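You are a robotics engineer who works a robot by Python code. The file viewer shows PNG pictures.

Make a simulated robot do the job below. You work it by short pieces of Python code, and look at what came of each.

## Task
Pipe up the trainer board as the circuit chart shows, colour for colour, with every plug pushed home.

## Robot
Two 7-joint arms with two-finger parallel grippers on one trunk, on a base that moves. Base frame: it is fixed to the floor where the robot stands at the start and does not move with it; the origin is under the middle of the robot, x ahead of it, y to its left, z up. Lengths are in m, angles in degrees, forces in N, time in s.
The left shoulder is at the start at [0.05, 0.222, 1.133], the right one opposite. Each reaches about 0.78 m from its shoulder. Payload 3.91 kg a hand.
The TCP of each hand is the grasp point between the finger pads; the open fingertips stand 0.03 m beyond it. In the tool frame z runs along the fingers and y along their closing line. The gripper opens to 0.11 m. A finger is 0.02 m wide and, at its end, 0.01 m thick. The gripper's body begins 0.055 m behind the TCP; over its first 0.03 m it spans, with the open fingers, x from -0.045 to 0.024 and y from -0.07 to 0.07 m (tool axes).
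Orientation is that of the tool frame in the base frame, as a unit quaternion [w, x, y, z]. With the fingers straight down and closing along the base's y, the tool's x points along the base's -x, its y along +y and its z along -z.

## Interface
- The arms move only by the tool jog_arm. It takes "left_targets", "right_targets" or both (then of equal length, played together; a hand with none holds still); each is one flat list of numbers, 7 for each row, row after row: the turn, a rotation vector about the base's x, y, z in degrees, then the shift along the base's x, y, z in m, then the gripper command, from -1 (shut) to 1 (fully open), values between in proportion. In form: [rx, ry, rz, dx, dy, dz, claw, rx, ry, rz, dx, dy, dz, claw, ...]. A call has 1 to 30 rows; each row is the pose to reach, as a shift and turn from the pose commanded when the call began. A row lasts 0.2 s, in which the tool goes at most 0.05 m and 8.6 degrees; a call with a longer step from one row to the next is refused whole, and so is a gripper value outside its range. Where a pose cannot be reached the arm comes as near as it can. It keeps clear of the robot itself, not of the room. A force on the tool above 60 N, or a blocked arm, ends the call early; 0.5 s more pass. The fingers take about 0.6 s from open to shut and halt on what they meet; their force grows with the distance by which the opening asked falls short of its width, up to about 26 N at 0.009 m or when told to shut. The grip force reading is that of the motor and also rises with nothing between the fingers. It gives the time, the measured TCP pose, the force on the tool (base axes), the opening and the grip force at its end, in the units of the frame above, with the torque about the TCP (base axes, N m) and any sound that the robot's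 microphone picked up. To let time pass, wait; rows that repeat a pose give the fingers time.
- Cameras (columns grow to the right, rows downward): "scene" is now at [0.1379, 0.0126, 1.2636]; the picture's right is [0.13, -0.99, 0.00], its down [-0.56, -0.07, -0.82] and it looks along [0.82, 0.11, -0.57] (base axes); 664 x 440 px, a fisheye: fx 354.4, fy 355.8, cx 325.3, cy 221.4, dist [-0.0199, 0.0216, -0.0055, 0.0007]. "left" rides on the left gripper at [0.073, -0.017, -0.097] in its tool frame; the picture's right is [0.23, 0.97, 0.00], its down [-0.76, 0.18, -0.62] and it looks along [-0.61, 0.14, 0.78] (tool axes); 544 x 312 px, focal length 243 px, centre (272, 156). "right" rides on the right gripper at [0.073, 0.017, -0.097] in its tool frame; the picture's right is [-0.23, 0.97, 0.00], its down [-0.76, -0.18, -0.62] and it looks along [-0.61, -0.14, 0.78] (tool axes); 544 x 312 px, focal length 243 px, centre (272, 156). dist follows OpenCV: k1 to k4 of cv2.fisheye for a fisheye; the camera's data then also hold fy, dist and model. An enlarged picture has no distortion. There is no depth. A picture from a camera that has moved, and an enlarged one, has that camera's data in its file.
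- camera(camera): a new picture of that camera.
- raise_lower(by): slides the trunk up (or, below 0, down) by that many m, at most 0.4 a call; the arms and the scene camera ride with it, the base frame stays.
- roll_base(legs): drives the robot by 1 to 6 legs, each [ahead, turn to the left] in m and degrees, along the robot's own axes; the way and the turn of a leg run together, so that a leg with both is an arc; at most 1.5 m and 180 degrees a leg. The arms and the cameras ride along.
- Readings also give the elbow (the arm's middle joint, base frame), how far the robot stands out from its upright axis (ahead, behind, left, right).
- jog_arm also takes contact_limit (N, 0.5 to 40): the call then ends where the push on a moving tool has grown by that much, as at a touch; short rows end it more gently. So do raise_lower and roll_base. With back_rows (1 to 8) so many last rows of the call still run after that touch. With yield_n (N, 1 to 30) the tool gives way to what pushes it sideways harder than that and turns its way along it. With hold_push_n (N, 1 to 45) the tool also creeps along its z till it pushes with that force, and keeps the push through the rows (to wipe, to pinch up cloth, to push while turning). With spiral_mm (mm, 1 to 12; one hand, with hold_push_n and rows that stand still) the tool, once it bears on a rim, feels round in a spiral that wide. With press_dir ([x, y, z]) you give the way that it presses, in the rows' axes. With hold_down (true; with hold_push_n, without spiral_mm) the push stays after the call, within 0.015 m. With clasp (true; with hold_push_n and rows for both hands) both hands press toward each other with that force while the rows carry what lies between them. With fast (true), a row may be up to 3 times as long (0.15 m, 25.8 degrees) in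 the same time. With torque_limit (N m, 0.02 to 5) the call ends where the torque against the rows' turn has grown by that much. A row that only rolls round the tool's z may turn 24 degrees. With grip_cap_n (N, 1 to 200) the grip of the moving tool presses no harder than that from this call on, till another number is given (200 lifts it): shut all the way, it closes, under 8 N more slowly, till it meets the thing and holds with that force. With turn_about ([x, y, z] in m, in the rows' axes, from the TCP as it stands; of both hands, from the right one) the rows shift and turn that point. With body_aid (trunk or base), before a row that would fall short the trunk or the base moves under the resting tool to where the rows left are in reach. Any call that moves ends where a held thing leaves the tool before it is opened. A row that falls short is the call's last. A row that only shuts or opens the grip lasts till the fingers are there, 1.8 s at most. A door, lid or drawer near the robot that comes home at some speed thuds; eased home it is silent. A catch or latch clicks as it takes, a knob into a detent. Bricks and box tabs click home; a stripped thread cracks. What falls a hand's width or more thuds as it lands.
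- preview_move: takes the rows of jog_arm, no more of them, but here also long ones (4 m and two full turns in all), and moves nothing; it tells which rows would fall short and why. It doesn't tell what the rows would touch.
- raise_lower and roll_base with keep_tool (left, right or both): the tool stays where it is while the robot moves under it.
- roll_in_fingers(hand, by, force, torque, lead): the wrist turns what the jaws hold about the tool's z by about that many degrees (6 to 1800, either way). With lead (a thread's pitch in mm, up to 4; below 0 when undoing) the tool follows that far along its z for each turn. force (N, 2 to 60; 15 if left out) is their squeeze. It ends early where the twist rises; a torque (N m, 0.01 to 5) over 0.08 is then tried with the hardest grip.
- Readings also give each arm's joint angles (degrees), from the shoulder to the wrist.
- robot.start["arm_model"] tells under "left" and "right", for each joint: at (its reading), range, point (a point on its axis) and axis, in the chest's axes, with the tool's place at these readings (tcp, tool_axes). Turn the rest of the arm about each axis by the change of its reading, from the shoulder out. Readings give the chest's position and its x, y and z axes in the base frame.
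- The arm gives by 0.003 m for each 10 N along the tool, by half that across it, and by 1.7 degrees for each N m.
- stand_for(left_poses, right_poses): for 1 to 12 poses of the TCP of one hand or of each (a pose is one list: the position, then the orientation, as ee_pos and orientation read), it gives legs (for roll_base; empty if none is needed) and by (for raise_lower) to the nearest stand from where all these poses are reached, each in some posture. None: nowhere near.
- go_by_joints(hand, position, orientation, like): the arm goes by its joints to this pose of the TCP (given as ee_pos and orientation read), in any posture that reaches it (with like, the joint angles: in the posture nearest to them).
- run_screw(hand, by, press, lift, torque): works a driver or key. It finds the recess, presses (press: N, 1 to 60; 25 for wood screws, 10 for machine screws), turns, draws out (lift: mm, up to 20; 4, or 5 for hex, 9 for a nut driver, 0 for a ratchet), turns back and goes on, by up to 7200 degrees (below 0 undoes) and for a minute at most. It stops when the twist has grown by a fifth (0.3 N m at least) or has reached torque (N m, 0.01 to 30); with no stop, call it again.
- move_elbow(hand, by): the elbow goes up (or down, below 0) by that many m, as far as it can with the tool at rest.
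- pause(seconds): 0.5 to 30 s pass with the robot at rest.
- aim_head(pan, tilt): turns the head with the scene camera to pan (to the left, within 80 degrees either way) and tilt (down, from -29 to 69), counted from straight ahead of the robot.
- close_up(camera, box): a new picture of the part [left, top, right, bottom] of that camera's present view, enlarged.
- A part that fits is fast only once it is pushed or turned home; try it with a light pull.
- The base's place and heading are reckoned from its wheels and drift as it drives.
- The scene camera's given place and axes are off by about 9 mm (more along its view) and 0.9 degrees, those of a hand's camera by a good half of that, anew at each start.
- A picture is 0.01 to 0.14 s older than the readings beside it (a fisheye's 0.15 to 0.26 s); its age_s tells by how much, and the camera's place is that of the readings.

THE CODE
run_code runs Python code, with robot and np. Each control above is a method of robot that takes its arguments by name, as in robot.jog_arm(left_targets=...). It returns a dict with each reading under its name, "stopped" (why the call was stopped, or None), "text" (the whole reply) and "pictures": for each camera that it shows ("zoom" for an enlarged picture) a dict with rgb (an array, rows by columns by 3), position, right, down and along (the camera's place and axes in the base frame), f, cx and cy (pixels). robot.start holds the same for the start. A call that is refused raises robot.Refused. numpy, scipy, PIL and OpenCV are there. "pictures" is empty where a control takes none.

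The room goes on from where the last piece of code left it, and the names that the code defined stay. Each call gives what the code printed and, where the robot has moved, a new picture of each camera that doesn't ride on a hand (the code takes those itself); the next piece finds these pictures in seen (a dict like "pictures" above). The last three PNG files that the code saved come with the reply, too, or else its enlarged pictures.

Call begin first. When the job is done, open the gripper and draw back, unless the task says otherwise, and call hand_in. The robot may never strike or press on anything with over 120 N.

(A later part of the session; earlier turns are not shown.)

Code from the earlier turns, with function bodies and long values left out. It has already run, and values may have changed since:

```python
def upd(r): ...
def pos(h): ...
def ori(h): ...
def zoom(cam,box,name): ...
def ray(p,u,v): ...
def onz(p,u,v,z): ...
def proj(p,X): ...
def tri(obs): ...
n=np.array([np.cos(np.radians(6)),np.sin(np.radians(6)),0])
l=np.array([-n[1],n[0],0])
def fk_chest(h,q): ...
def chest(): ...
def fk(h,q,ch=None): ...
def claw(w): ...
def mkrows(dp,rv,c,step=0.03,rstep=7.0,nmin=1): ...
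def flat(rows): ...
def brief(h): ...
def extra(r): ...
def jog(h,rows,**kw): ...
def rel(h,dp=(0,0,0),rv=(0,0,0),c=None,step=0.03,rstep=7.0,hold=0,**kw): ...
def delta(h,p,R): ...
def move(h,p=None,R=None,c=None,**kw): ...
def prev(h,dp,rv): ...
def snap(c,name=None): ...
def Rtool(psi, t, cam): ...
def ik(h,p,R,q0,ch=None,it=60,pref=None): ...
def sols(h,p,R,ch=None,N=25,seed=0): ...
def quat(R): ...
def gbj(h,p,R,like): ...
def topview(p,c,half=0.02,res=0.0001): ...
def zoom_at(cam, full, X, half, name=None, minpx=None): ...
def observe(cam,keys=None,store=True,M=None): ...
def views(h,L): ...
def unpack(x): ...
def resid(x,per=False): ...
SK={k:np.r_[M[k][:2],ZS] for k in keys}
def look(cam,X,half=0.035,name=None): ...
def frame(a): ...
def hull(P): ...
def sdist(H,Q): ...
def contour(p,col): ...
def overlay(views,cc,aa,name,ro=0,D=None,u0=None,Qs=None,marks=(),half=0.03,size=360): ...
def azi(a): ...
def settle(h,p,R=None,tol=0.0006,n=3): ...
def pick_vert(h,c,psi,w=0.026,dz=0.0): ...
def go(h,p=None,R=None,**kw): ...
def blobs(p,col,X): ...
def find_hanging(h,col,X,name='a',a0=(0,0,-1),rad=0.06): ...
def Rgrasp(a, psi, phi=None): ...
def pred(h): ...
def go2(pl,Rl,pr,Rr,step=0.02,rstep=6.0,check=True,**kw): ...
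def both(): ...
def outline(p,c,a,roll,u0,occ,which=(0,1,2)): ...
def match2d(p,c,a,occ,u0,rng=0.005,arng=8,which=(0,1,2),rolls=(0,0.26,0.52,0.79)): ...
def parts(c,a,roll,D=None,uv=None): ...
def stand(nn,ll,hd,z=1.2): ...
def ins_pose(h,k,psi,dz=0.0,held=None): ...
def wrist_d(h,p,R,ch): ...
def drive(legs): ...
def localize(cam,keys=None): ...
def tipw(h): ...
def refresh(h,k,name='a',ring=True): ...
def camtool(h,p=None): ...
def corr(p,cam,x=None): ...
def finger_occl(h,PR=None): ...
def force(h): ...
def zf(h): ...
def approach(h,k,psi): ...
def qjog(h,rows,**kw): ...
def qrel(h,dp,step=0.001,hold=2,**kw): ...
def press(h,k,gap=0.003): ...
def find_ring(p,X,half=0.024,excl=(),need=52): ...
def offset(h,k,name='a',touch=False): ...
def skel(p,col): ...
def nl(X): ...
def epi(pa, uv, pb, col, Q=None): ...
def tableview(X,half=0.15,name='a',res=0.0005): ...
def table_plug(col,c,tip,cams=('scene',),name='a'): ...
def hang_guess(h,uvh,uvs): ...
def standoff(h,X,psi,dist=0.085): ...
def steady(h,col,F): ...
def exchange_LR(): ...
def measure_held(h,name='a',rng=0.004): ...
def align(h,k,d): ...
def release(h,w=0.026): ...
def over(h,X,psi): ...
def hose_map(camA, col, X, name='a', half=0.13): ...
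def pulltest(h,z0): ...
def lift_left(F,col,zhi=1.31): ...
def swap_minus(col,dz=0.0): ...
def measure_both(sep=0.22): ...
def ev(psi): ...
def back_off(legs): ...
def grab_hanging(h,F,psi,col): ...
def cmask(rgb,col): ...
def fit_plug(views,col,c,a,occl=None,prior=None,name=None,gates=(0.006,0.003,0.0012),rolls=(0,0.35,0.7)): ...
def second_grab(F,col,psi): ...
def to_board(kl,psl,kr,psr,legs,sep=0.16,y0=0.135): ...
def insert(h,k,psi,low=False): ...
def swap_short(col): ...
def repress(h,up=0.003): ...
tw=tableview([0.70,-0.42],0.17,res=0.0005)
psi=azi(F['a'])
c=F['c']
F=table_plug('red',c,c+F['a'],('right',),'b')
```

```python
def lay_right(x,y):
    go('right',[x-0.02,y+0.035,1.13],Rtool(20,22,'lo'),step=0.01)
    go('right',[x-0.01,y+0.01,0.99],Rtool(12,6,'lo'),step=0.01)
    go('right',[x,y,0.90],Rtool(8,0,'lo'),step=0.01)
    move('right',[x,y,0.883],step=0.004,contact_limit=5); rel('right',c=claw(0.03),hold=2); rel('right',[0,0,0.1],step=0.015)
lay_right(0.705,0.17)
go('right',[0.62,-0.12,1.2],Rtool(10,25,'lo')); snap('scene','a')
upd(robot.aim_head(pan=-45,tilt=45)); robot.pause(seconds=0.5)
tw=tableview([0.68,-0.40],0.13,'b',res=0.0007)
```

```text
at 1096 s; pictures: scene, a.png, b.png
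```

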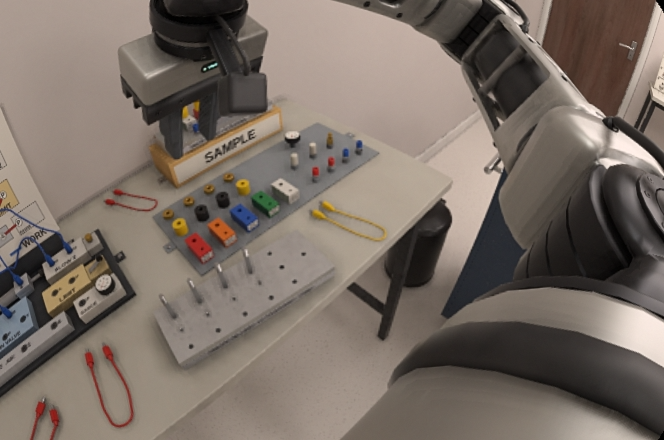

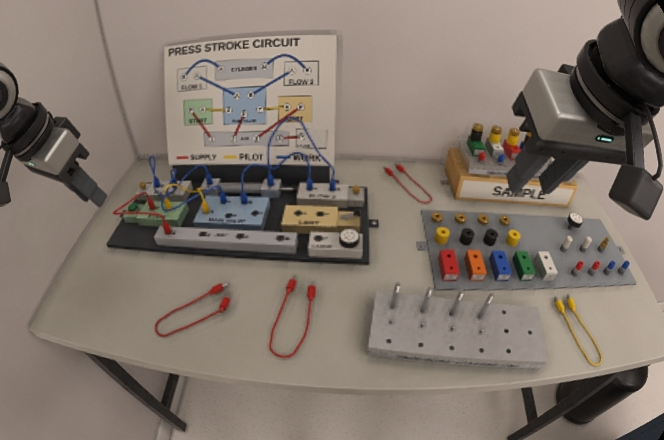

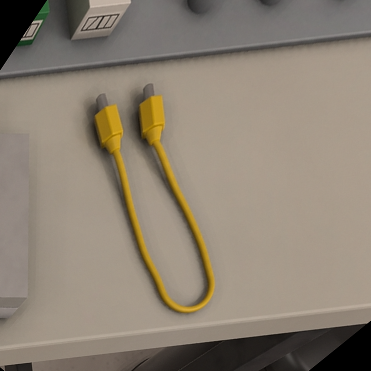

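```python
F=table_plug('yellow',tw(152,113),tw(148,85),name='b'); psi=azi(F['a']); c=F['c']
go('right',[0.66,-0.33,1.12],Rtool(0,10,'lo')); go('right',np.r_[c[:2],0.98],Rtool(psi,0,'lo'))
F=table_plug('yellow',c,c+F['a'],('right',),'b')
pick_vert('right',F['c']+[0,-0.001,0],psi,w=0.024)
rel('right',[0,0,0.05],step=0.012)
go('right',[0.70,-0.39,1.05],Rtool(0,22,'lo'),step=0.012)
go('right',[0.70,-0.39,1.17],Rtool(0,32,'lo'),step=0.01)
go('right',[0.69,-0.39,1.30],Rtool(0,40,'lo'),step=0.007); robot.pause(seconds=1.5); snap('scene','a')
upd(robot.aim_head(pan=5,tilt=42))
go('right',[0.66,-0.15,1.30],Rtool(5,38,'lo'),step=0.01)
go('right',[0.69,0.08,1.28],Rtool(20,34,'lo'),step=0.01); robot.pause(seconds=3)
lay_right(0.715,0.06); go('right',[0.62,-0.12,1.2],Rtool(10,25,'lo'))
```

```text
table plug [ 0.7272 -0.376   0.8556] azi 7 0.123
table plug [ 0.7278 -0.3784  0.8556] azi 7 0.099
right p=[ 0.7262 -0.3785  0.8804] q=[63.4, 60.0, -82.2, 68.6, 83.1, -70.9, 8.4] elbow=[0.457, -0.433, 1.168] F=[0.1, 0.2, -0.4] gap=0.0138 gf=25.5
at 1151 s; pictures: scene, b.png, a.png
```

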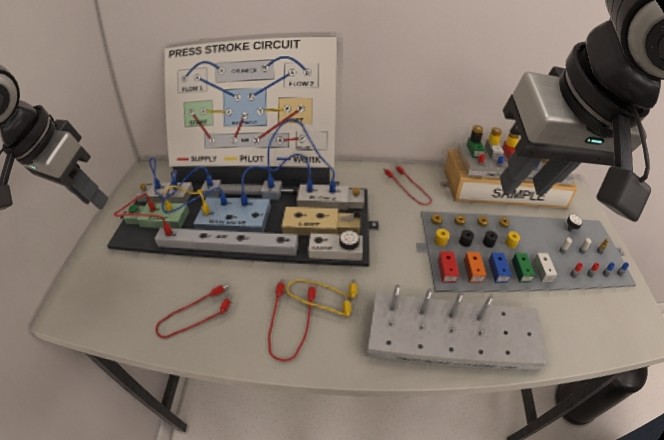

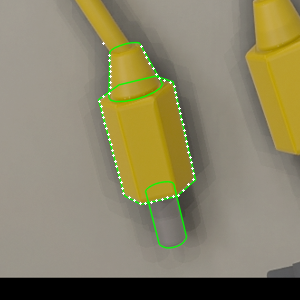

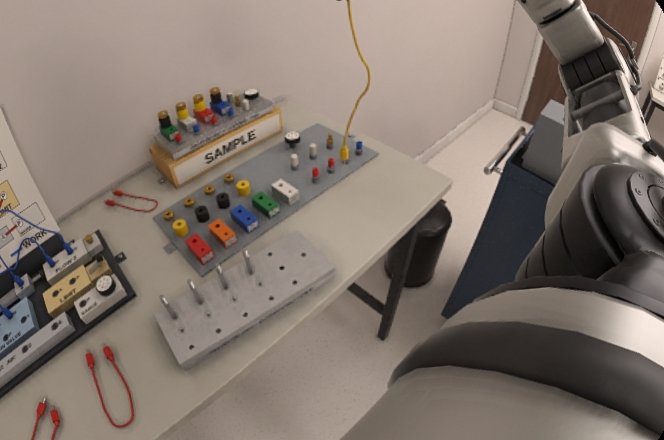

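```python
upd(robot.aim_head(pan=5,tilt=50)); robot.pause(seconds=0.5)
tw=tableview([0.67,0.12],0.12,'a',res=0.0004)
```

```text
at 1152 s; pictures: scene, a.png
```

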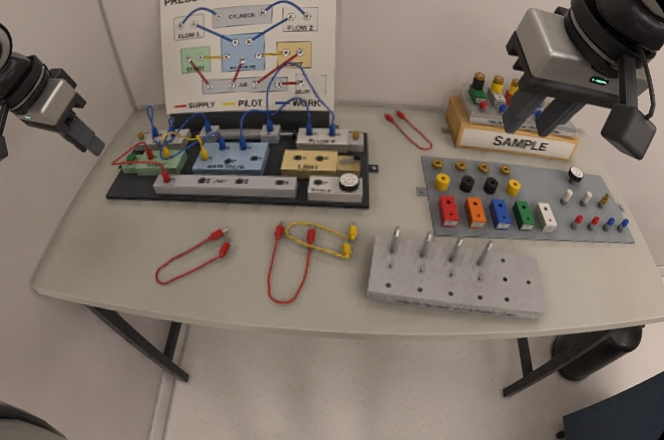

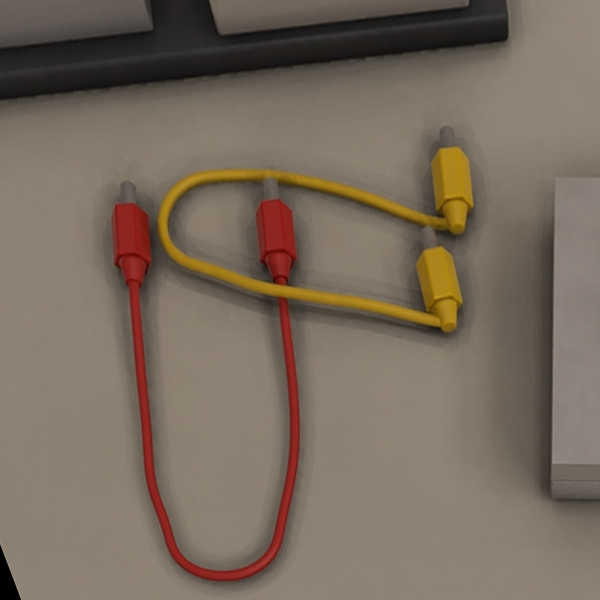

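```python
F=table_plug('yellow',tw(452,176),tw(446,130),name='b'); F['c']=F['c']+0.002*F['a']
go('left',[0.66,0.2,1.1],Rtool(-10,10,'lo'))
lift_left(F,'yellow',1.27); print(brief('left'))
F=find_hanging('right','yellow',[0.645,0.185,0.975],'a',rad=0.06)
```

```text
table plug [0.7157 0.059  0.8556] azi 6 0.166
left p=[0.7167 0.0595 0.8829] q=[64.5, 0.5, -78.7, 54.3, 62.6, -83.7, 52.0] elbow=[0.504, 0.2528, 1.1168] F=[-0.7, 1.8, 5.7] gap=0.0136 gf=25.6
left p=[0.6588 0.1721 1.27  ] q=[81.3, 46.3, -46.9, 108.2, 95.8, -76.7, 0.2] elbow=[0.4298, 0.4692, 1.2166] F=[-0.5, 0.0, 0.1] gap=0.0135 gf=25.7
plug [0.6651 0.1606 0.9743] [ 0.04    0.0151 -0.9991] roll 40 0.157 [127, 136]
at 1181 s; pictures: scene, b.png, a.png
```

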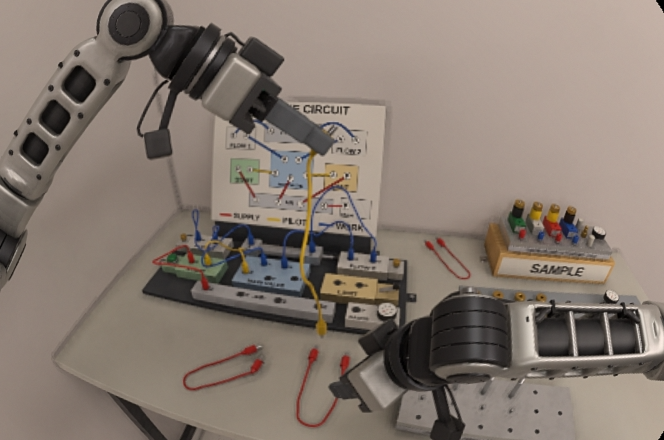

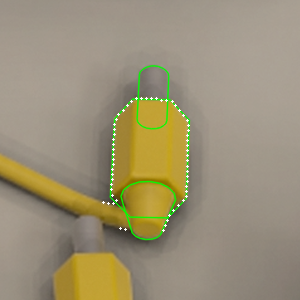

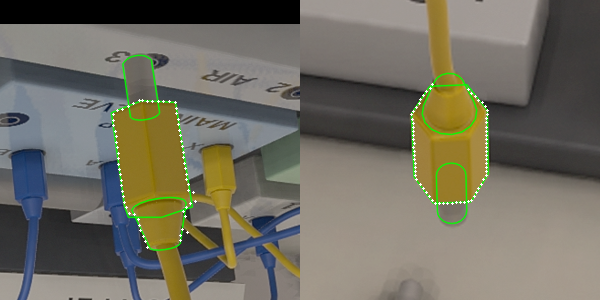

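```python
F=steady('right','yellow',F); grab_hanging('right',F,58,'yellow')
F=swap_short('yellow')
```

```text
plug [0.6651 0.1606 0.9743] [ 0.0358  0.0133 -0.9993] roll -20 0.157 [130, 136]
last check [ 0.4 -2.5 -0.1] depth 4.8 0.076
right p=[0.6606 0.1503 0.9963] q=[74.6, 15.1, -88.8, 97.0, 54.3, -59.7, 35.5] elbow=[0.5719, -0.2264, 1.162] F=[-0.7, 0.5, 0.5] gap=0.0118 gf=26.3
plug [0.6545 0.1869 1.0038] [-0.5422 -0.0457 -0.839 ] roll 68 0.26 [131, 120]
plug [0.6548 0.1869 1.0036] [-0.5331 -0.0572 -0.8441] roll 16 0.207 [125, 120]
at 1201 s; pictures: scene, b.png, a.png
```

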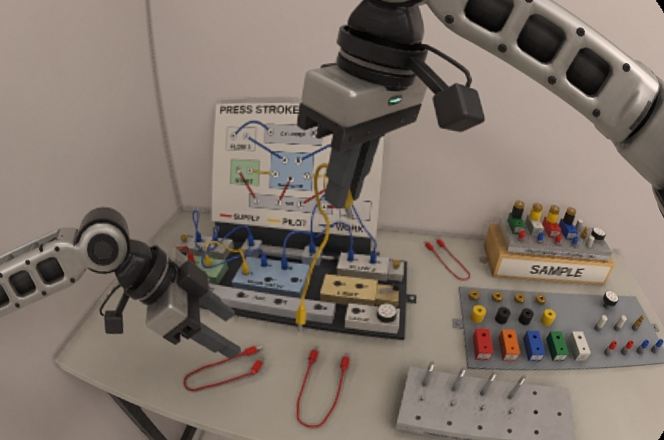

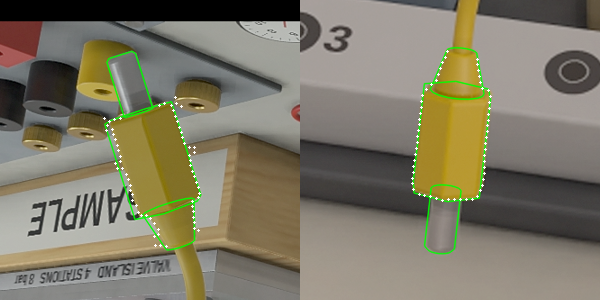

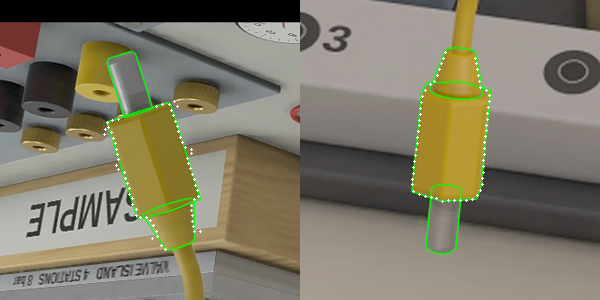

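```python
second_grab(F,'yellow',-85); measure_both(0.18)
```

```text
last check [ 0.9 -1.   0.7] depth 8.1 0.08
left p=[0.6654 0.1999 1.0239] q=[64.8, 29.1, -57.8, 64.0, 107.5, -103.9, -45.8] elbow=[0.4692, 0.3949, 1.133] F=[-0.1, -0.4, 0.3] gap=0.0135 gf=25.6
left p=[0.6506 0.2395 1.3454] q=[96.2, 45.0, -45.5, 98.0, 95.2, -98.0, 10.0] elbow=[0.4286, 0.4631, 1.2755] F=[0.9, -0.4, 0.3] gap=0.0135 gf=25.9 el_l 0.416
right p=[0.652  0.0593 1.2786] q=[102.4, 23.7, -65.5, 96.0, 94.7, -89.6, 20.3] elbow=[0.5666, -0.2741, 1.3038] F=[-0.5, -0.1, -0.7] gap=0.0117 gf=25.7
left c [0.0029 0.0001 0.0259] phi 33.6 side 0.1 tip [0.015  0.0002 0.0442] miss 0.0008 scores 0.59 0.56
right c [ 0.0026 -0.0003  0.0267] phi 37.3 side -0.1 tip [ 0.0159 -0.0003  0.0442] miss 0.0005 scores 0.57 0.60
at 1213 s; pictures: scene, a.png, b.png, c.png
```

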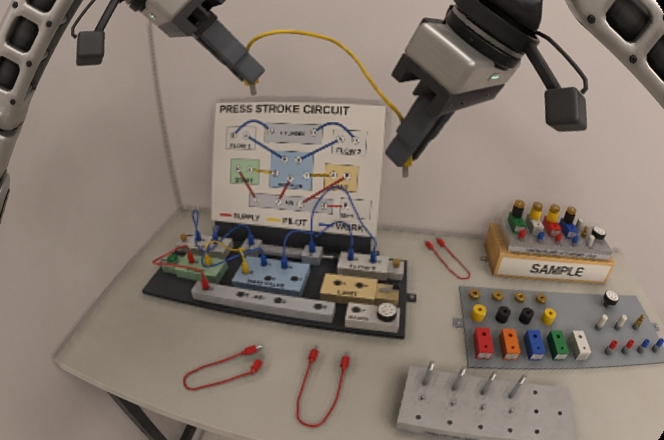

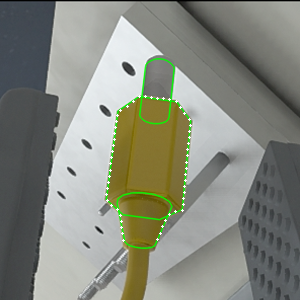

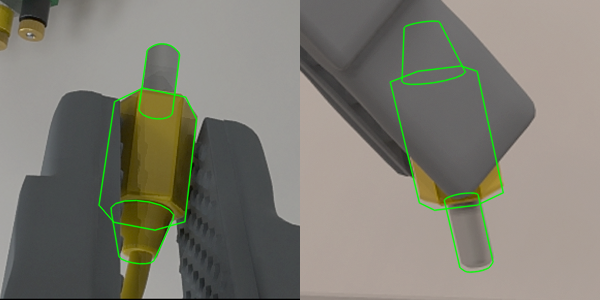

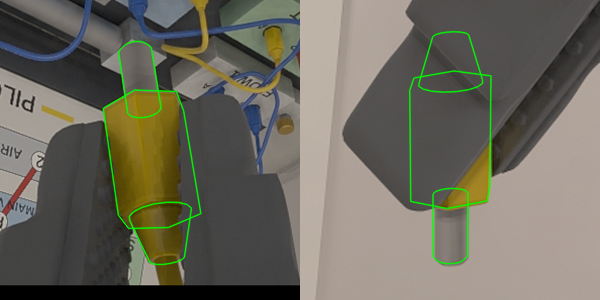

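```python
to_board('MY',-15,'LA',38,[[0.115,0]])
pl,Rl=ins_pose('left','MY',-15,0.07); pr,Rr=ins_pose('right','LA',38,0.08)
go2(pl-0.06*n,Rl,pr-0.06*n-0.07*l,Rr)
pl,Rl=ins_pose('left','MY',-15,0.02)
go2(pl-0.06*n,Rl,pr-0.06*n-0.07*l-[0,0,0.02],Rr,step=0.012)
go2(pl,Rl,pr-0.02*n-0.07*l-[0,0,0.02],Rr,step=0.008,contact_limit=5); snap('left','a'); snap('right','b'); both()
```

```text
base None [] n 0.323 l -0.004 hd 0.1 z 1.2435
localize scene 7 shift [-0.005   0.0125] rot 1.40 max res 0.35
reach 0.489 0.408
left p=[0.8339 0.2869 0.9505] q=[57.0, 50.1, -64.3, 102.1, 54.7, -63.6, 28.7] elbow=[0.5007, 0.4842, 1.0963] F=[-0.2, 0.4, -0.6] gap=0.0135 gf=26.3 el_l 0.429
right p=[0.8347 0.1108 0.9887] q=[78.6, 20.3, -87.6, 96.4, 51.1, -63.6, 50.9] elbow=[0.6836, -0.2432, 1.1455] F=[1.2, -0.7, 0.3] gap=0.0117 gf=26.0
at 1226 s; pictures: scene, a.png, b.png
```

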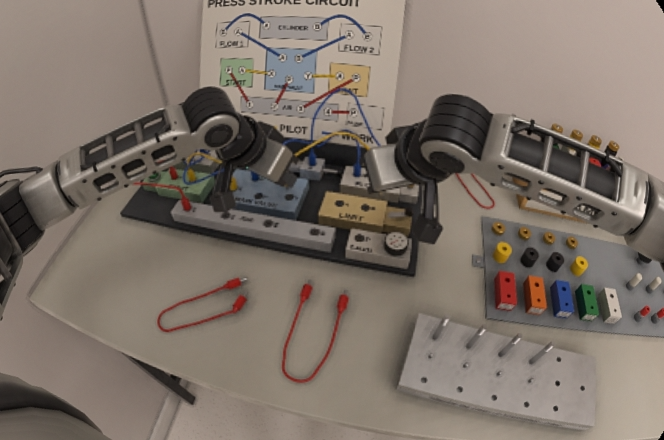

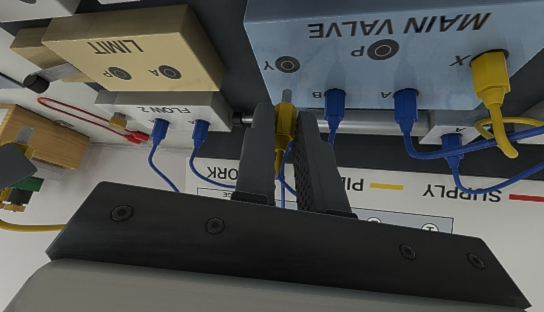

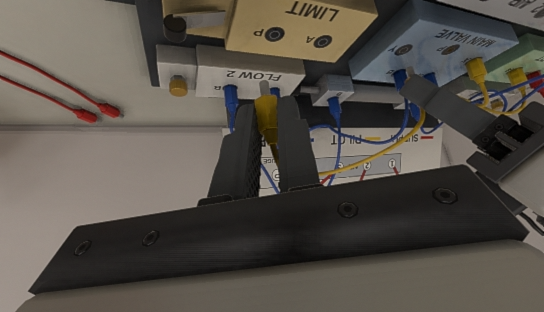

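```python
ok=insert('left','MY',-15,low=True)
if ok:
    release('left'); go('left',pos('left')+[-0.02,0.05,0.07]); both(); snap('right','c')
```

```text
pin shift [0.1 0.1 0. ] ang 0.3 score 0.52 ring [-0.5 -0.3  0. ] r 0.00803 n 72 -> off [  0.7   0.1 -14.1] axis [-0.005 -0.    -1.   ]
pin shift [0. 0. 0.] ang 0.3 score 0.47 ring [-1.   1.3  0. ] r 0.00797 n 72 -> off [-0.8 -0.5 -8.5] axis [-0.004  0.001 -1.   ]
-1.4:[0, 0, 1] -0.9:[-2, 1, 5] -1.0:[-4, 1, 10] RIM
pin shift [-0.1  0.1 -0.1] ang 0.7 score 0.44 depth fix 2.1 ring [-2.4  0.1  0. ] r 0.00794 n 59 -> off [-2.6  1.8  0. ] axis [ 0.004 -0.001 -1.   ]
pin shift [-0.1 -0.1 -0. ] ang 0.7 score 0.49 ring [ 1.3 -1.2  0. ] r 0.00804 n 60 -> off [ 0.8 -0.3 -6.2] axis [-0.  0. -1.]
4.7:[0, 0, -2] 4.7:[1, 1, 1] 6.7:[1, 2, 3] 7.1:[1, 0, 7] 7.7:[-3, 4, 11] 8.3:[-1, 2, 12] 11.8:[0, 1, 11] SNAP 12.0:[-1, 2, 14] 12.0:[-3, 3, 18]
pull 12.3:[5, -2, -2] 12.7:[3, 0, -4]
MY held True
left p=[0.7328 0.3584 1.0782] q=[62.2, 76.8, -51.6, 123.7, 77.5, -71.5, 24.6] elbow=[0.3999, 0.5454, 1.1732] F=[0.6, -0.4, 0.3] gap=0.0255 gf=0.0 el_l 0.501
right p=[0.8361 0.1101 0.9894] q=[78.7, 20.4, -87.5, 96.5, 51.2, -63.8, 50.9] elbow=[0.6856, -0.2439, 1.1466] F=[-0.3, -0.4, 0.1] gap=0.0117 gf=25.8
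at 1263 s; pictures: scene, a.png, b.png, c.png
```

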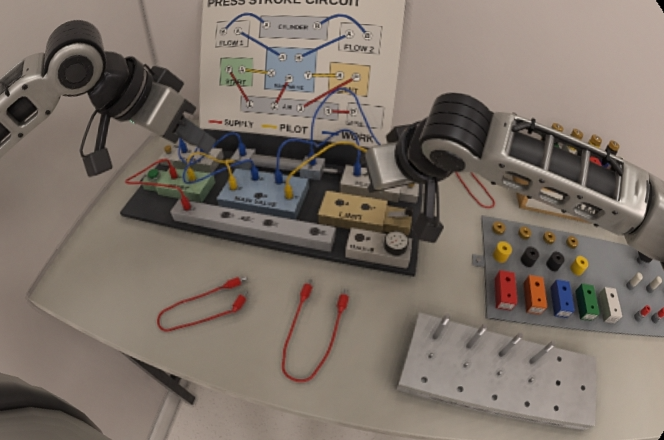

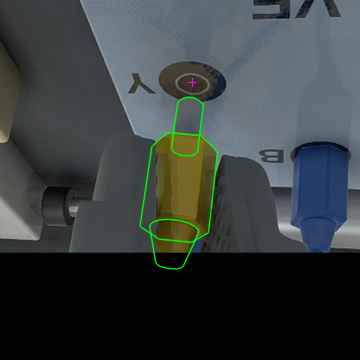

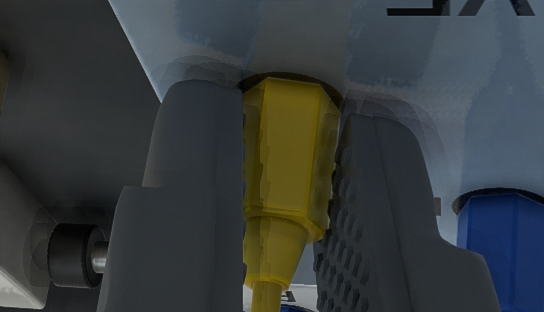

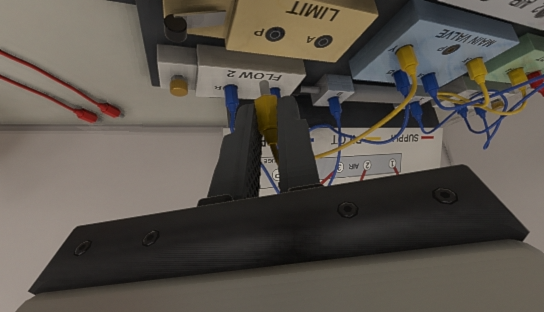

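```python
ok=insert('right','LA',35)
if ok:
    release('right'); go('right',pos('right')+[-0.02,-0.12,0.08]); both()
    look('scene',SK['MY']+[-0.02,-0.04,0.03],0.17,'c')
```

```text
pin shift [-0.  0. -0.] ang -0.0 score 0.50 ring [0.8 0.5 0. ] r 0.00808 n 72 -> off [  2.1   2.4 -11.7] axis [ 0.002  0.005 -1.   ]
pin shift [ 0. -0.  0.] ang -0.0 score 0.47 ring [-0.6 -0.2  0. ] r 0.00804 n 72 -> off [-0.5 -1.2 -8.3] axis [ 0.003  0.003 -1.   ]
3.1:[-1, 2, 0] 4.1:[1, 2, 2] 4.9:[1, 2, 4] 6.9:[-1, 2, 5] 9.4:[-2, 0, 8] 9.5:[-1, -1, 10] 13.2:[-3, -1, 9] SNAP 14.6:[1, 1, 11] 14.7:[1, 0, 13] 14.7:[-2, -2, 19]
pull 14.8:[-3, -1, 3] 14.4:[0, -2, -6]
LA held True
left p=[0.7318 0.3577 1.0784] q=[63.4, 77.1, -53.6, 123.8, 77.3, -70.7, 24.8] elbow=[0.3958, 0.5479, 1.1777] F=[0.6, -1.4, 0.3] gap=0.0255 gf=0.1 el_l 0.504
right p=[0.759  0.0147 1.0856] q=[85.1, 39.6, -77.7, 126.0, 60.7, -78.9, 57.9] elbow=[0.6562, -0.3379, 1.1844] F=[0.6, 0.5, -0.2] gap=0.0258 gf=0.1
at 1292 s; pictures: scene, a.png, b.png, c.png
```

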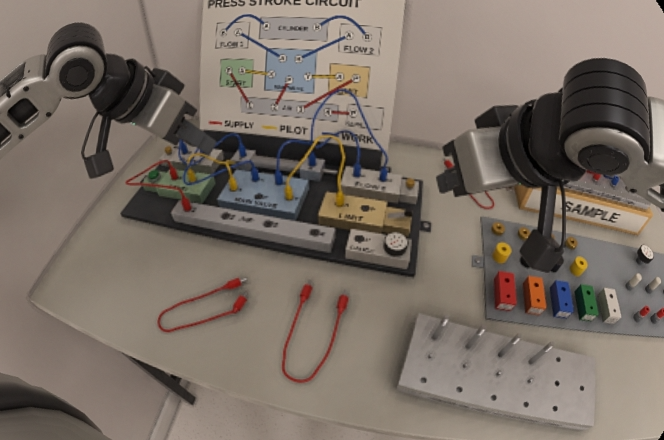

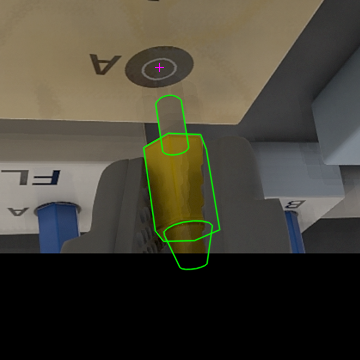

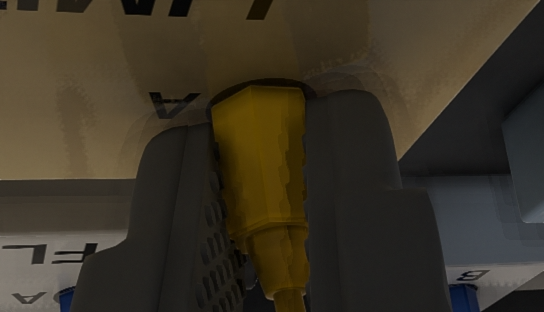

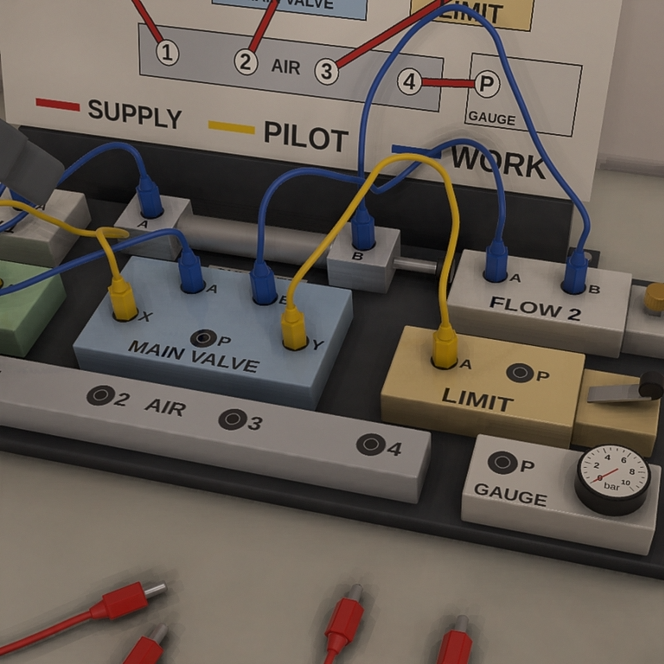

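```python
back_off([[-0.115,0]]); go2([0.64,0.42,1.14],Rtool(-10,20,'lo'),[0.60,-0.10,1.14],Rtool(35,30,'lo'))
upd(robot.aim_head(pan=15,tilt=52)); robot.pause(seconds=0.5)
tw=tableview([0.64,0.25],0.16,res=0.0007)
```

```text
base None [] n 0.208 l -0.006 hd 0.2 z 1.231
at 1299 s; pictures: scene, a.png
```

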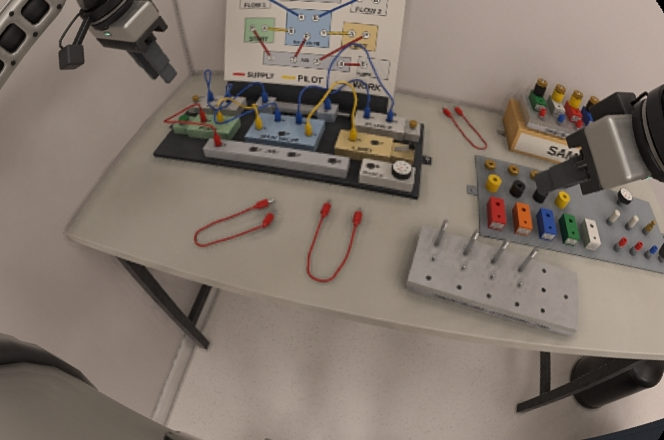

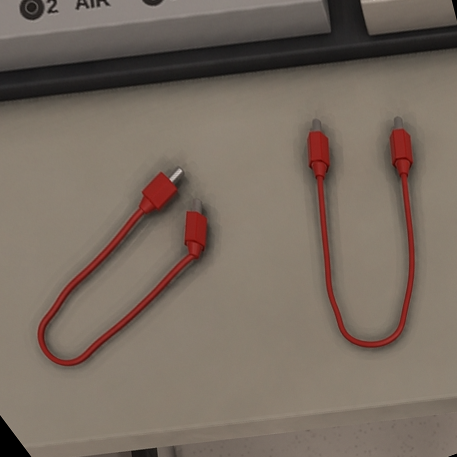

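```python
def lift_left(F,col,zhi=1.31,w=0.026):
    psi=azi(F['a']); c=F['c']
    go('left',np.r_[c[:2],0.99],Rtool(psi,0,'lo')); pick_vert('left',c,psi,w=w)
    rel('left',[0,0,0.05],step=0.015); p1=np.clip(psi,-70,10); xy=np.r_[min(c[0],0.68),c[1]]
    go('left',np.r_[xy,1.12],Rtool(p1,25,'lo'),step=0.012)
    go('left',np.r_[max(xy[0],0.63),c[1],zhi-0.03],Rtool(np.clip(psi,-55,-20),45,'lo'),step=0.012)
    go('left',[0.66,0.17,zhi],Rtool(-55,50,'lo'),step=0.010)
    go('right',[0.59,0.08,1.0],Rtool(58,33,'lo'),c=claw(0.06))
    upd(robot.aim_head(pan=12,tilt=32)); robot.pause(seconds=4)
F=table_plug('red',tw(160,190),tw(181,169),name='b')
lift_left(F,'red',1.27,w=0.022); print(brief('left'))
F=find_hanging('right','red',[0.645,0.185,0.975],'a',rad=0.06)
```

```text
table plug [0.6655 0.2975 0.8556] azi -43 0.086
left p=[0.6666 0.299  0.8804] q=[57.5, 40.3, -70.8, 82.4, 66.5, -83.7, -10.4] elbow=[0.4187, 0.436, 1.1078] F=[0.6, -0.1, 0.2] gap=0.0137 gf=26.3
left p=[0.6594 0.1694 1.2702] q=[80.1, 43.8, -44.0, 106.8, 94.2, -79.4, 0.2] elbow=[0.4337, 0.4613, 1.2103] F=[-0.4, -0.1, 0.3] gap=0.0137 gf=26.1
plug [0.6431 0.182  0.9769] [ 0.0144  0.0301 -0.9994] roll 19 0.085 [127, 147]
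at 1324 s; pictures: scene, b.png, a.png
```

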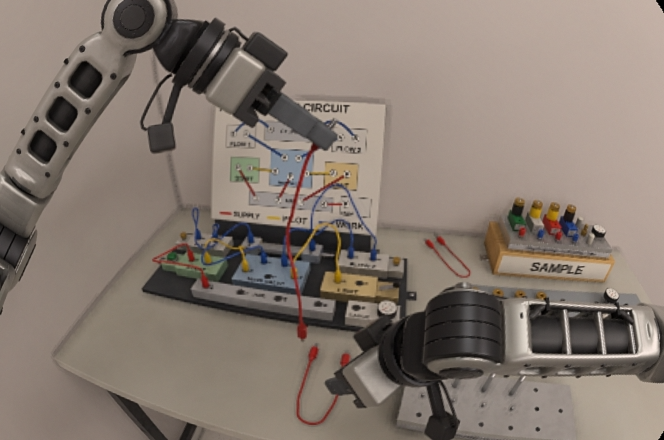

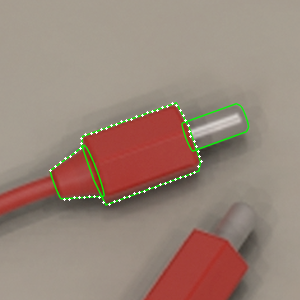

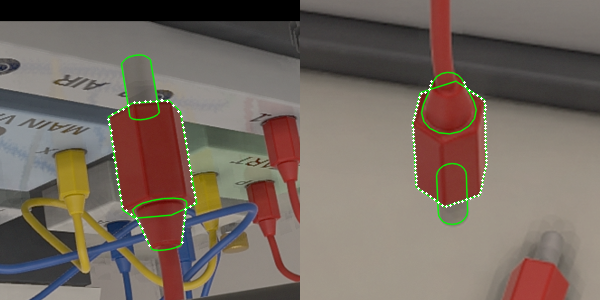

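```python
GC=np.array([0.0027,0,0.027])
F=steady('right','red',F); grab_hanging('right',F,58,'red')
GC=np.array([0.003,0,0.026])
F=swap_short('red')
```

```text
plug [0.6431 0.182  0.9769] [ 0.0119  0.0301 -0.9995] roll 20 0.084 [127, 148]
last check [ 0.4 -1.5 -0. ] depth 0.2 0.103
right p=[0.6379 0.1701 0.9988] q=[73.6, 11.8, -86.8, 97.2, 54.2, -62.6, 37.8] elbow=[0.5656, -0.2128, 1.1505] F=[-0.4, 0.2, 0.0] gap=0.0137 gf=26.1
plug [0.649  0.1784 1.002 ] [ 0.0812  0.3883 -0.9179] roll -20 0.122 [125, 128]
plug [0.649  0.1784 1.0019] [ 0.0813  0.3883 -0.918 ] roll 38 0.123 [125, 128]
at 1344 s; pictures: scene, b.png, a.png
```

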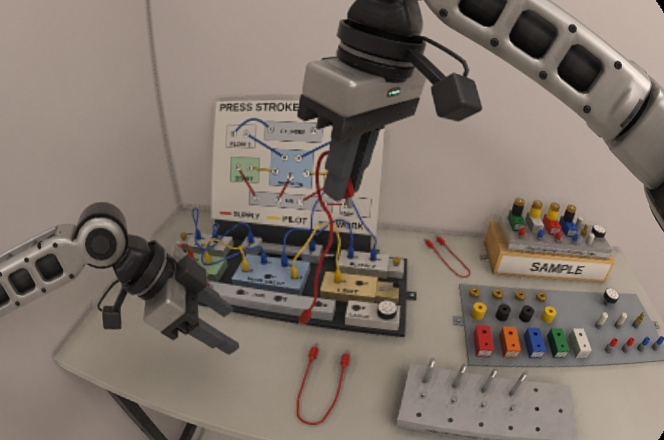

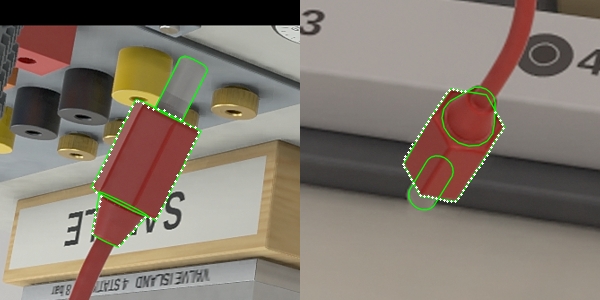

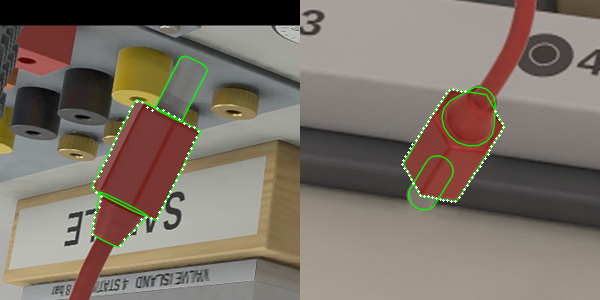

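```python
def measure_both(sep=0.18):
    go2([0.65,0.15+sep*0.45,1.15],Rtool(-45,30,'lo'),[0.64,0.15-sep*0.4,1.25],Rtool(62,22,'lo'))
    go2([0.65,0.15+sep/2,1.35],Rtool(-40,40,'lo'),[0.64,0.16-sep/2,1.345],Rtool(68,42,'lo')); both()
    measure_held('left','b'); measure_held('right','c')
second_grab(F,'red',-18); measure_both(0.18)
```

```text
last check [ 0.4  2.9 -0.3] depth 1.6 0.118
left p=[0.6377 0.1764 1.0239] q=[55.8, 32.0, -65.8, 123.3, 28.6, -105.2, 38.7] elbow=[0.4368, 0.4045, 1.0931] F=[0.9, 0.0, 0.7] gap=0.0126 gf=26.1
left p=[0.6499 0.2395 1.3485] q=[92.9, 40.7, -38.9, 96.1, 91.0, -103.2, 10.0] elbow=[0.4439, 0.4501, 1.2652] F=[1.0, 0.2, -0.2] gap=0.0126 gf=26.5 el_l 0.401
right p=[0.6407 0.0679 1.3439] q=[102.2, 23.6, -56.0, 94.6, 95.2, -85.9, 14.9] elbow=[0.5572, -0.2763, 1.3082] F=[0.2, -0.2, -0.8] gap=0.0136 gf=26.1
left c [0.0015 0.0009 0.027 ] phi 34.1 side 0.1 tip [0.0138 0.0009 0.0452] miss 0.0019 scores 0.64 0.57
right c [ 0.0034 -0.0004  0.0241] phi 34.6 side -0.3 tip [ 0.0159 -0.0005  0.0422] miss 0.0000 scores 0.45 0.64
at 1356 s; pictures: scene, a.png, b.png, c.png
```

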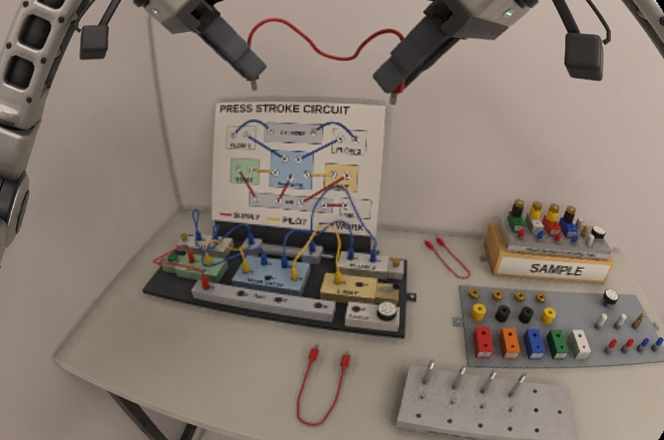

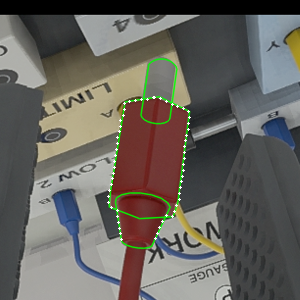

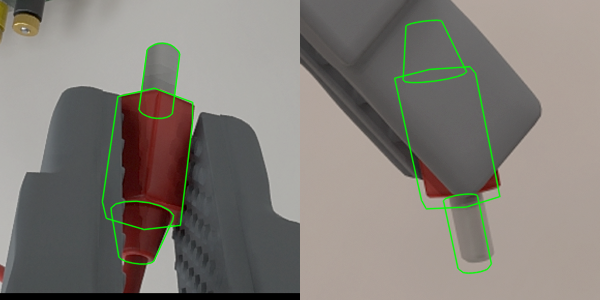

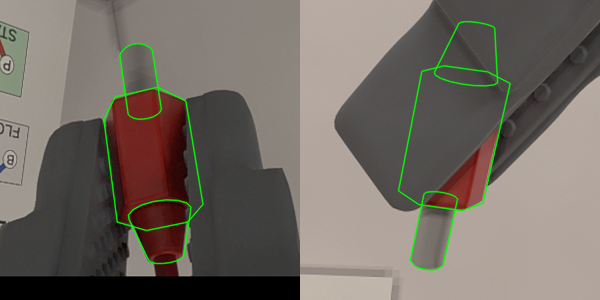

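```python
to_board('A2',-20,'MP',30,[[0,9],[0.125,0]])
pl,Rl=ins_pose('left','A2',-25,0.085); pr,Rr=ins_pose('right','MP',30,0.07)
go2(pl-0.05*n+0.08*l,Rl,pr-0.09*n-0.02*l,Rr)
pr,Rr=ins_pose('right','MP',30,0.02)
go2(pl-0.05*n+0.08*l,Rl,pr-0.09*n-0.02*l,Rr,step=0.012)
go2(pl-0.02*n+0.09*l,Rl,pr,Rr,step=0.008,contact_limit=5); snap('left','a'); snap('right','b'); both()
```

```text
base None [] n 0.332 l 0.013 hd 9.3 z 1.2402
localize scene 6 shift [-0.0069  0.0152] rot 1.67 max res 0.52
reach 0.534 0.381
left p=[0.7237 0.4635 1.015 ] q=[55.5, 69.8, -53.5, 105.1, 85.8, -62.8, -10.0] elbow=[0.346, 0.5676, 1.1446] F=[-0.5, 0.1, -0.4] gap=0.0121 gf=25.8 el_l 0.528
right p=[0.8159 0.3317 0.9518] q=[76.0, -10.4, -89.0, 60.1, 46.2, -68.2, 63.2] elbow=[0.6834, -0.0083, 1.1313] F=[0.3, 0.4, -0.1] gap=0.0136 gf=25.7
at 1373 s; pictures: scene, a.png, b.png
```

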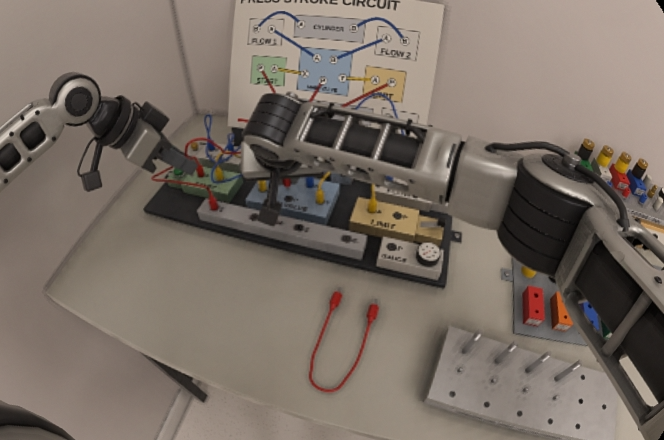

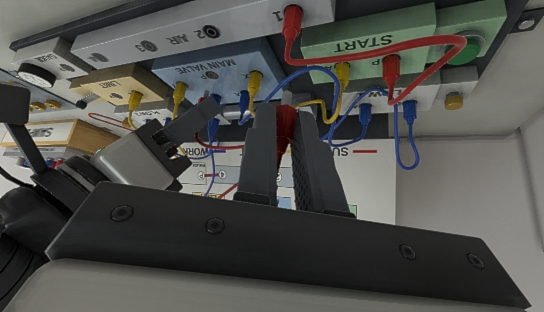

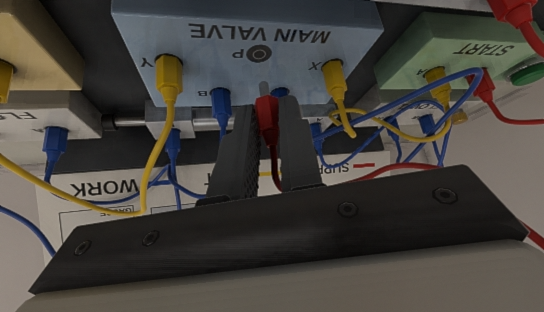

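```python
ok=insert('right','MP',30,low=True)
if ok:
    release('right'); go('right',pos('right')+[-0.02,-0.13,0.05]); both()
    look('scene',SK['MP']+[-0.02,0.03,0.03],0.14,'c')
```

```text
pin shift [-0. -0. -0.] ang -0.0 score 0.44 ring [0.2 0.  0. ] r 0.00817 n 72 -> off [ -2.   -1.3 -13.4] axis [ 0.003 -0.    -1.   ]
pin shift [ 0. -0.  0.] ang -0.4 score 0.45 ring [ 1.5 -0.3  0. ] r 0.00802 n 72 -> off [-0.7 -0.1 -8.7] axis [ 0.001  0.001 -1.   ]
3.9:[3, 2, 1] 5.5:[2, 0, 3] 6.0:[1, 0, 5] 7.7:[2, -1, 8] 8.1:[2, 1, 10] 11.4:[0, 0, 9] SNAP 12.2:[0, -1, 12] 12.1:[0, -2, 16]
pull 11.7:[-1, 0, 3] 11.6:[-1, 2, -4]
MP held True
left p=[0.7248 0.4636 1.0142] q=[55.5, 69.8, -53.5, 105.2, 85.8, -62.8, -10.0] elbow=[0.3441, 0.5653, 1.1445] F=[-0.1, -0.4, -0.9] gap=0.012 gf=25.9 el_l 0.526
right p=[0.7253 0.1592 1.0522] q=[81.9, 21.1, -80.9, 121.1, 52.0, -94.1, 80.5] elbow=[0.7333, -0.1603, 1.1658] F=[-0.1, 0.2, -0.6] gap=0.0255 gf=0.0
at 1398 s; pictures: scene, a.png, b.png, c.png
```

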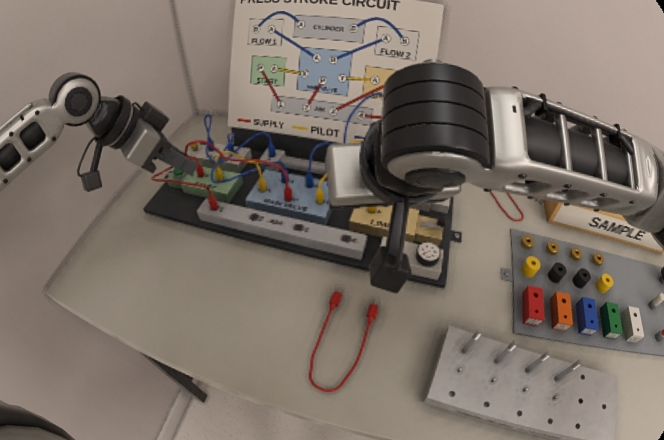

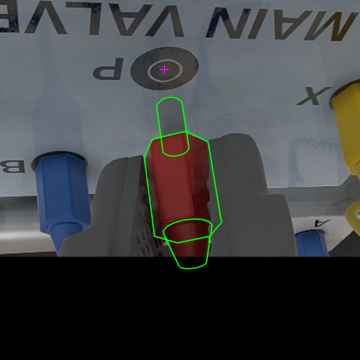

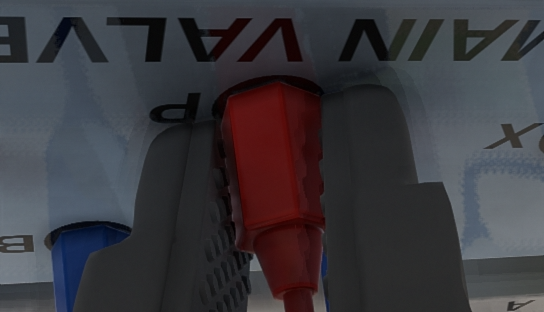

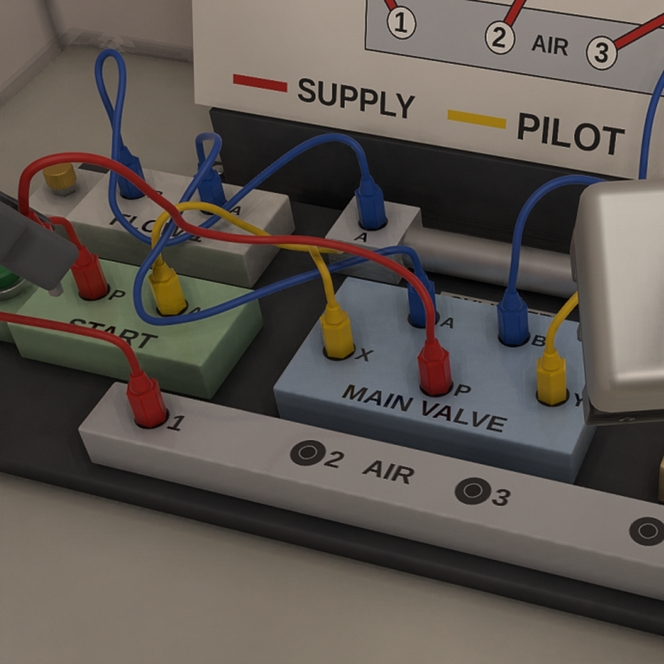

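```python
p,R=ins_pose('left','A2',-8,0.07); go('left',p-0.03*n,R,step=0.012)
ok=insert('left','A2',-8)
if ok:
    release('left'); go('left',pos('left')+[0.02,0.03,0.08]); both()
    look('scene',SK['MP']+[-0.02,0.03,0.03],0.14,'c')
```

```text
pin shift [-0.4 -0.1 -0.1] ang 0.7 score 0.51 ring [-2.   0.6  0. ] r 0.00803 n 72 -> off [ -2.5   1.4 -17. ] axis [-0.    -0.002 -1.   ]
pin shift [-0.  -0.1  0. ] ang 0.3 score 0.50 ring [ 0.9 -0.7  0. ] r 0.00802 n 72 -> off [-1.3  0.5 -8.4] axis [ 0.001 -0.002 -1.   ]
4.9:[3, -1, -2] 5.1:[0, 0, 2] 6.6:[1, 1, 3] 7.2:[-1, -1, 9] 7.4:[-1, -2, 10] 8.6:[-2, 0, 12] 12.5:[1, 2, 12] SNAP 12.5:[0, 0, 16]
pull 11.9:[4, -2, -3] 12.1:[1, -2, -4]
A2 held True
left p=[0.6855 0.4155 1.0886] q=[60.2, 71.0, -46.1, 124.1, 76.6, -77.0, 25.5] elbow=[0.3419, 0.572, 1.1587] F=[-0.4, -0.1, 0.4] gap=0.0259 gf=0.1 el_l 0.533
right p=[0.7245 0.1598 1.0514] q=[81.9, 20.9, -81.0, 121.0, 52.1, -94.1, 80.5] elbow=[0.7343, -0.1614, 1.1633] F=[0.7, 1.0, 0.1] gap=0.0255 gf=0.0
at 1429 s; pictures: scene, a.png, b.png, c.png
```

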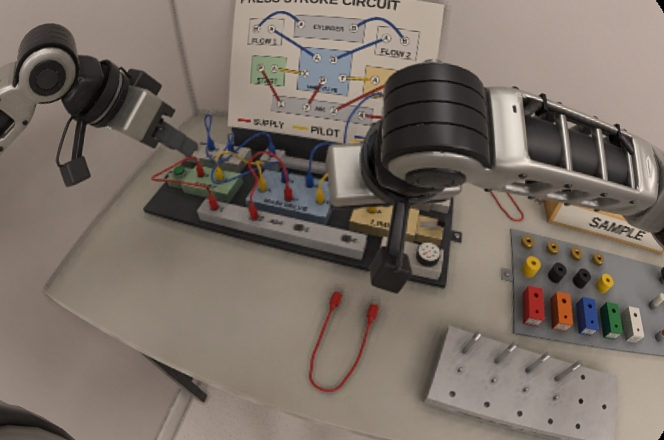

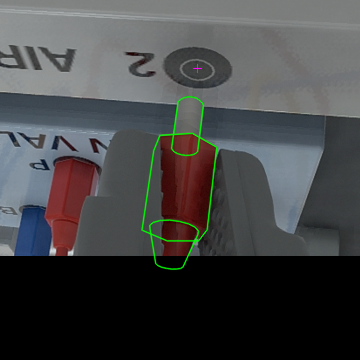

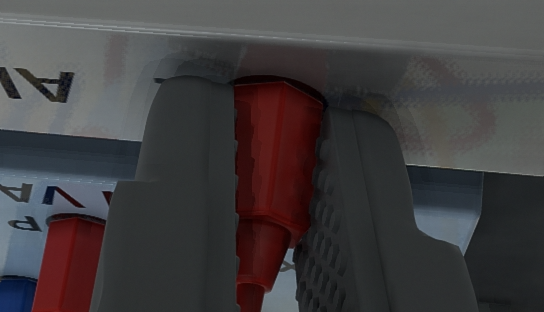

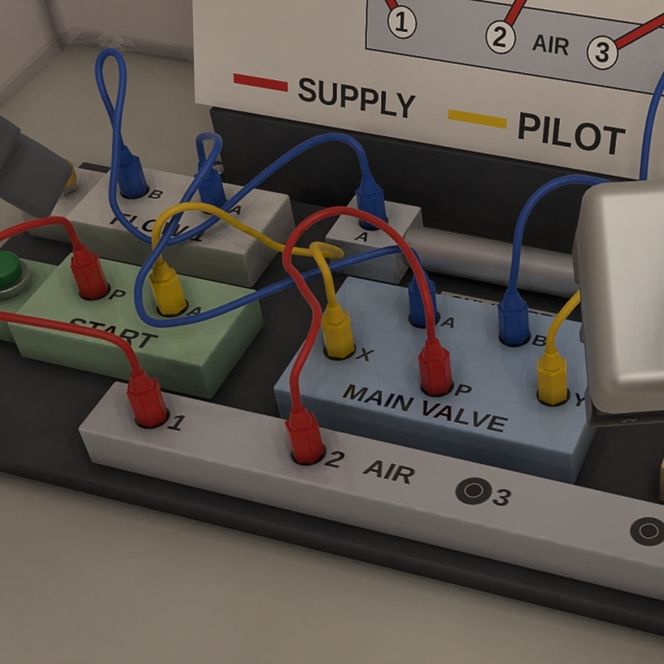

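```python
go('right',pos('right')+[0,-0.05,0.05])
back_off([[-0.125,0],[0,-8]]); go2([0.64,0.40,1.14],Rtool(-10,20,'lo'),[0.60,-0.10,1.14],Rtool(35,30,'lo'))
upd(robot.aim_head(pan=12,tilt=52)); robot.pause(seconds=0.5)
tw=tableview([0.65,0.17],0.12,res=0.0007)
```

```text
base None [] n 0.207 l -0.004 hd 1.7 z 1.2366
at 1436 s; pictures: scene, a.png
```

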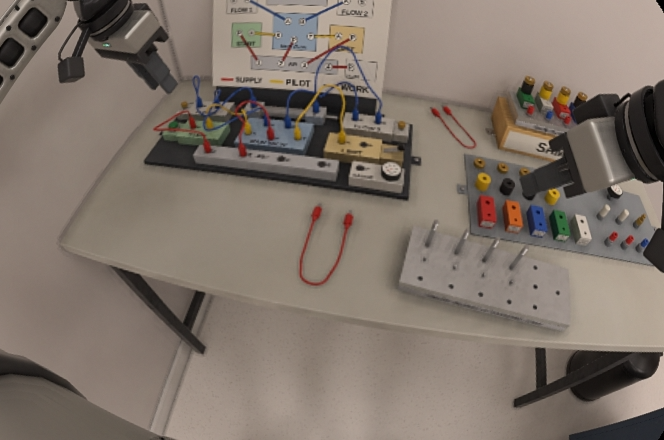

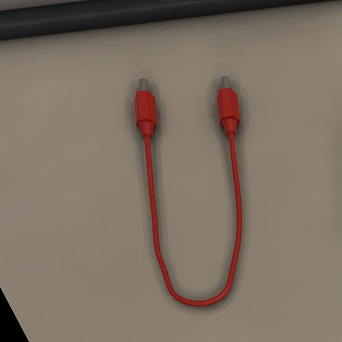

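```python
F=table_plug('red',tw(146,107),tw(143,80),name='b')
go('left',[0.66,0.22,1.12],Rtool(0,5,'lo'))
lift_left(F,'red',1.275); print(brief('left'))
F=find_hanging('right','red',[0.645,0.185,0.97],'a',rad=0.06)
```

```text
table plug [0.6914 0.1876 0.8556] azi 3 0.085
left p=[0.6909 0.1881 0.8789] q=[65.1, 22.5, -83.3, 72.5, 68.9, -79.9, 46.3] elbow=[0.472, 0.3694, 1.1266] F=[1.0, 0.0, 0.2] gap=0.0137 gf=26.3
left p=[0.6601 0.1704 1.2717] q=[85.6, 46.4, -53.9, 106.1, 98.3, -72.5, -1.6] elbow=[0.4144, 0.471, 1.238] F=[0.1, 0.2, 0.3] gap=0.0137 gf=25.7
plug [0.6465 0.1763 0.9795] [ 0.0147  0.0156 -0.9998] roll 24 0.182 [114, 142]
at 1463 s; pictures: scene, b.png, a.png
```

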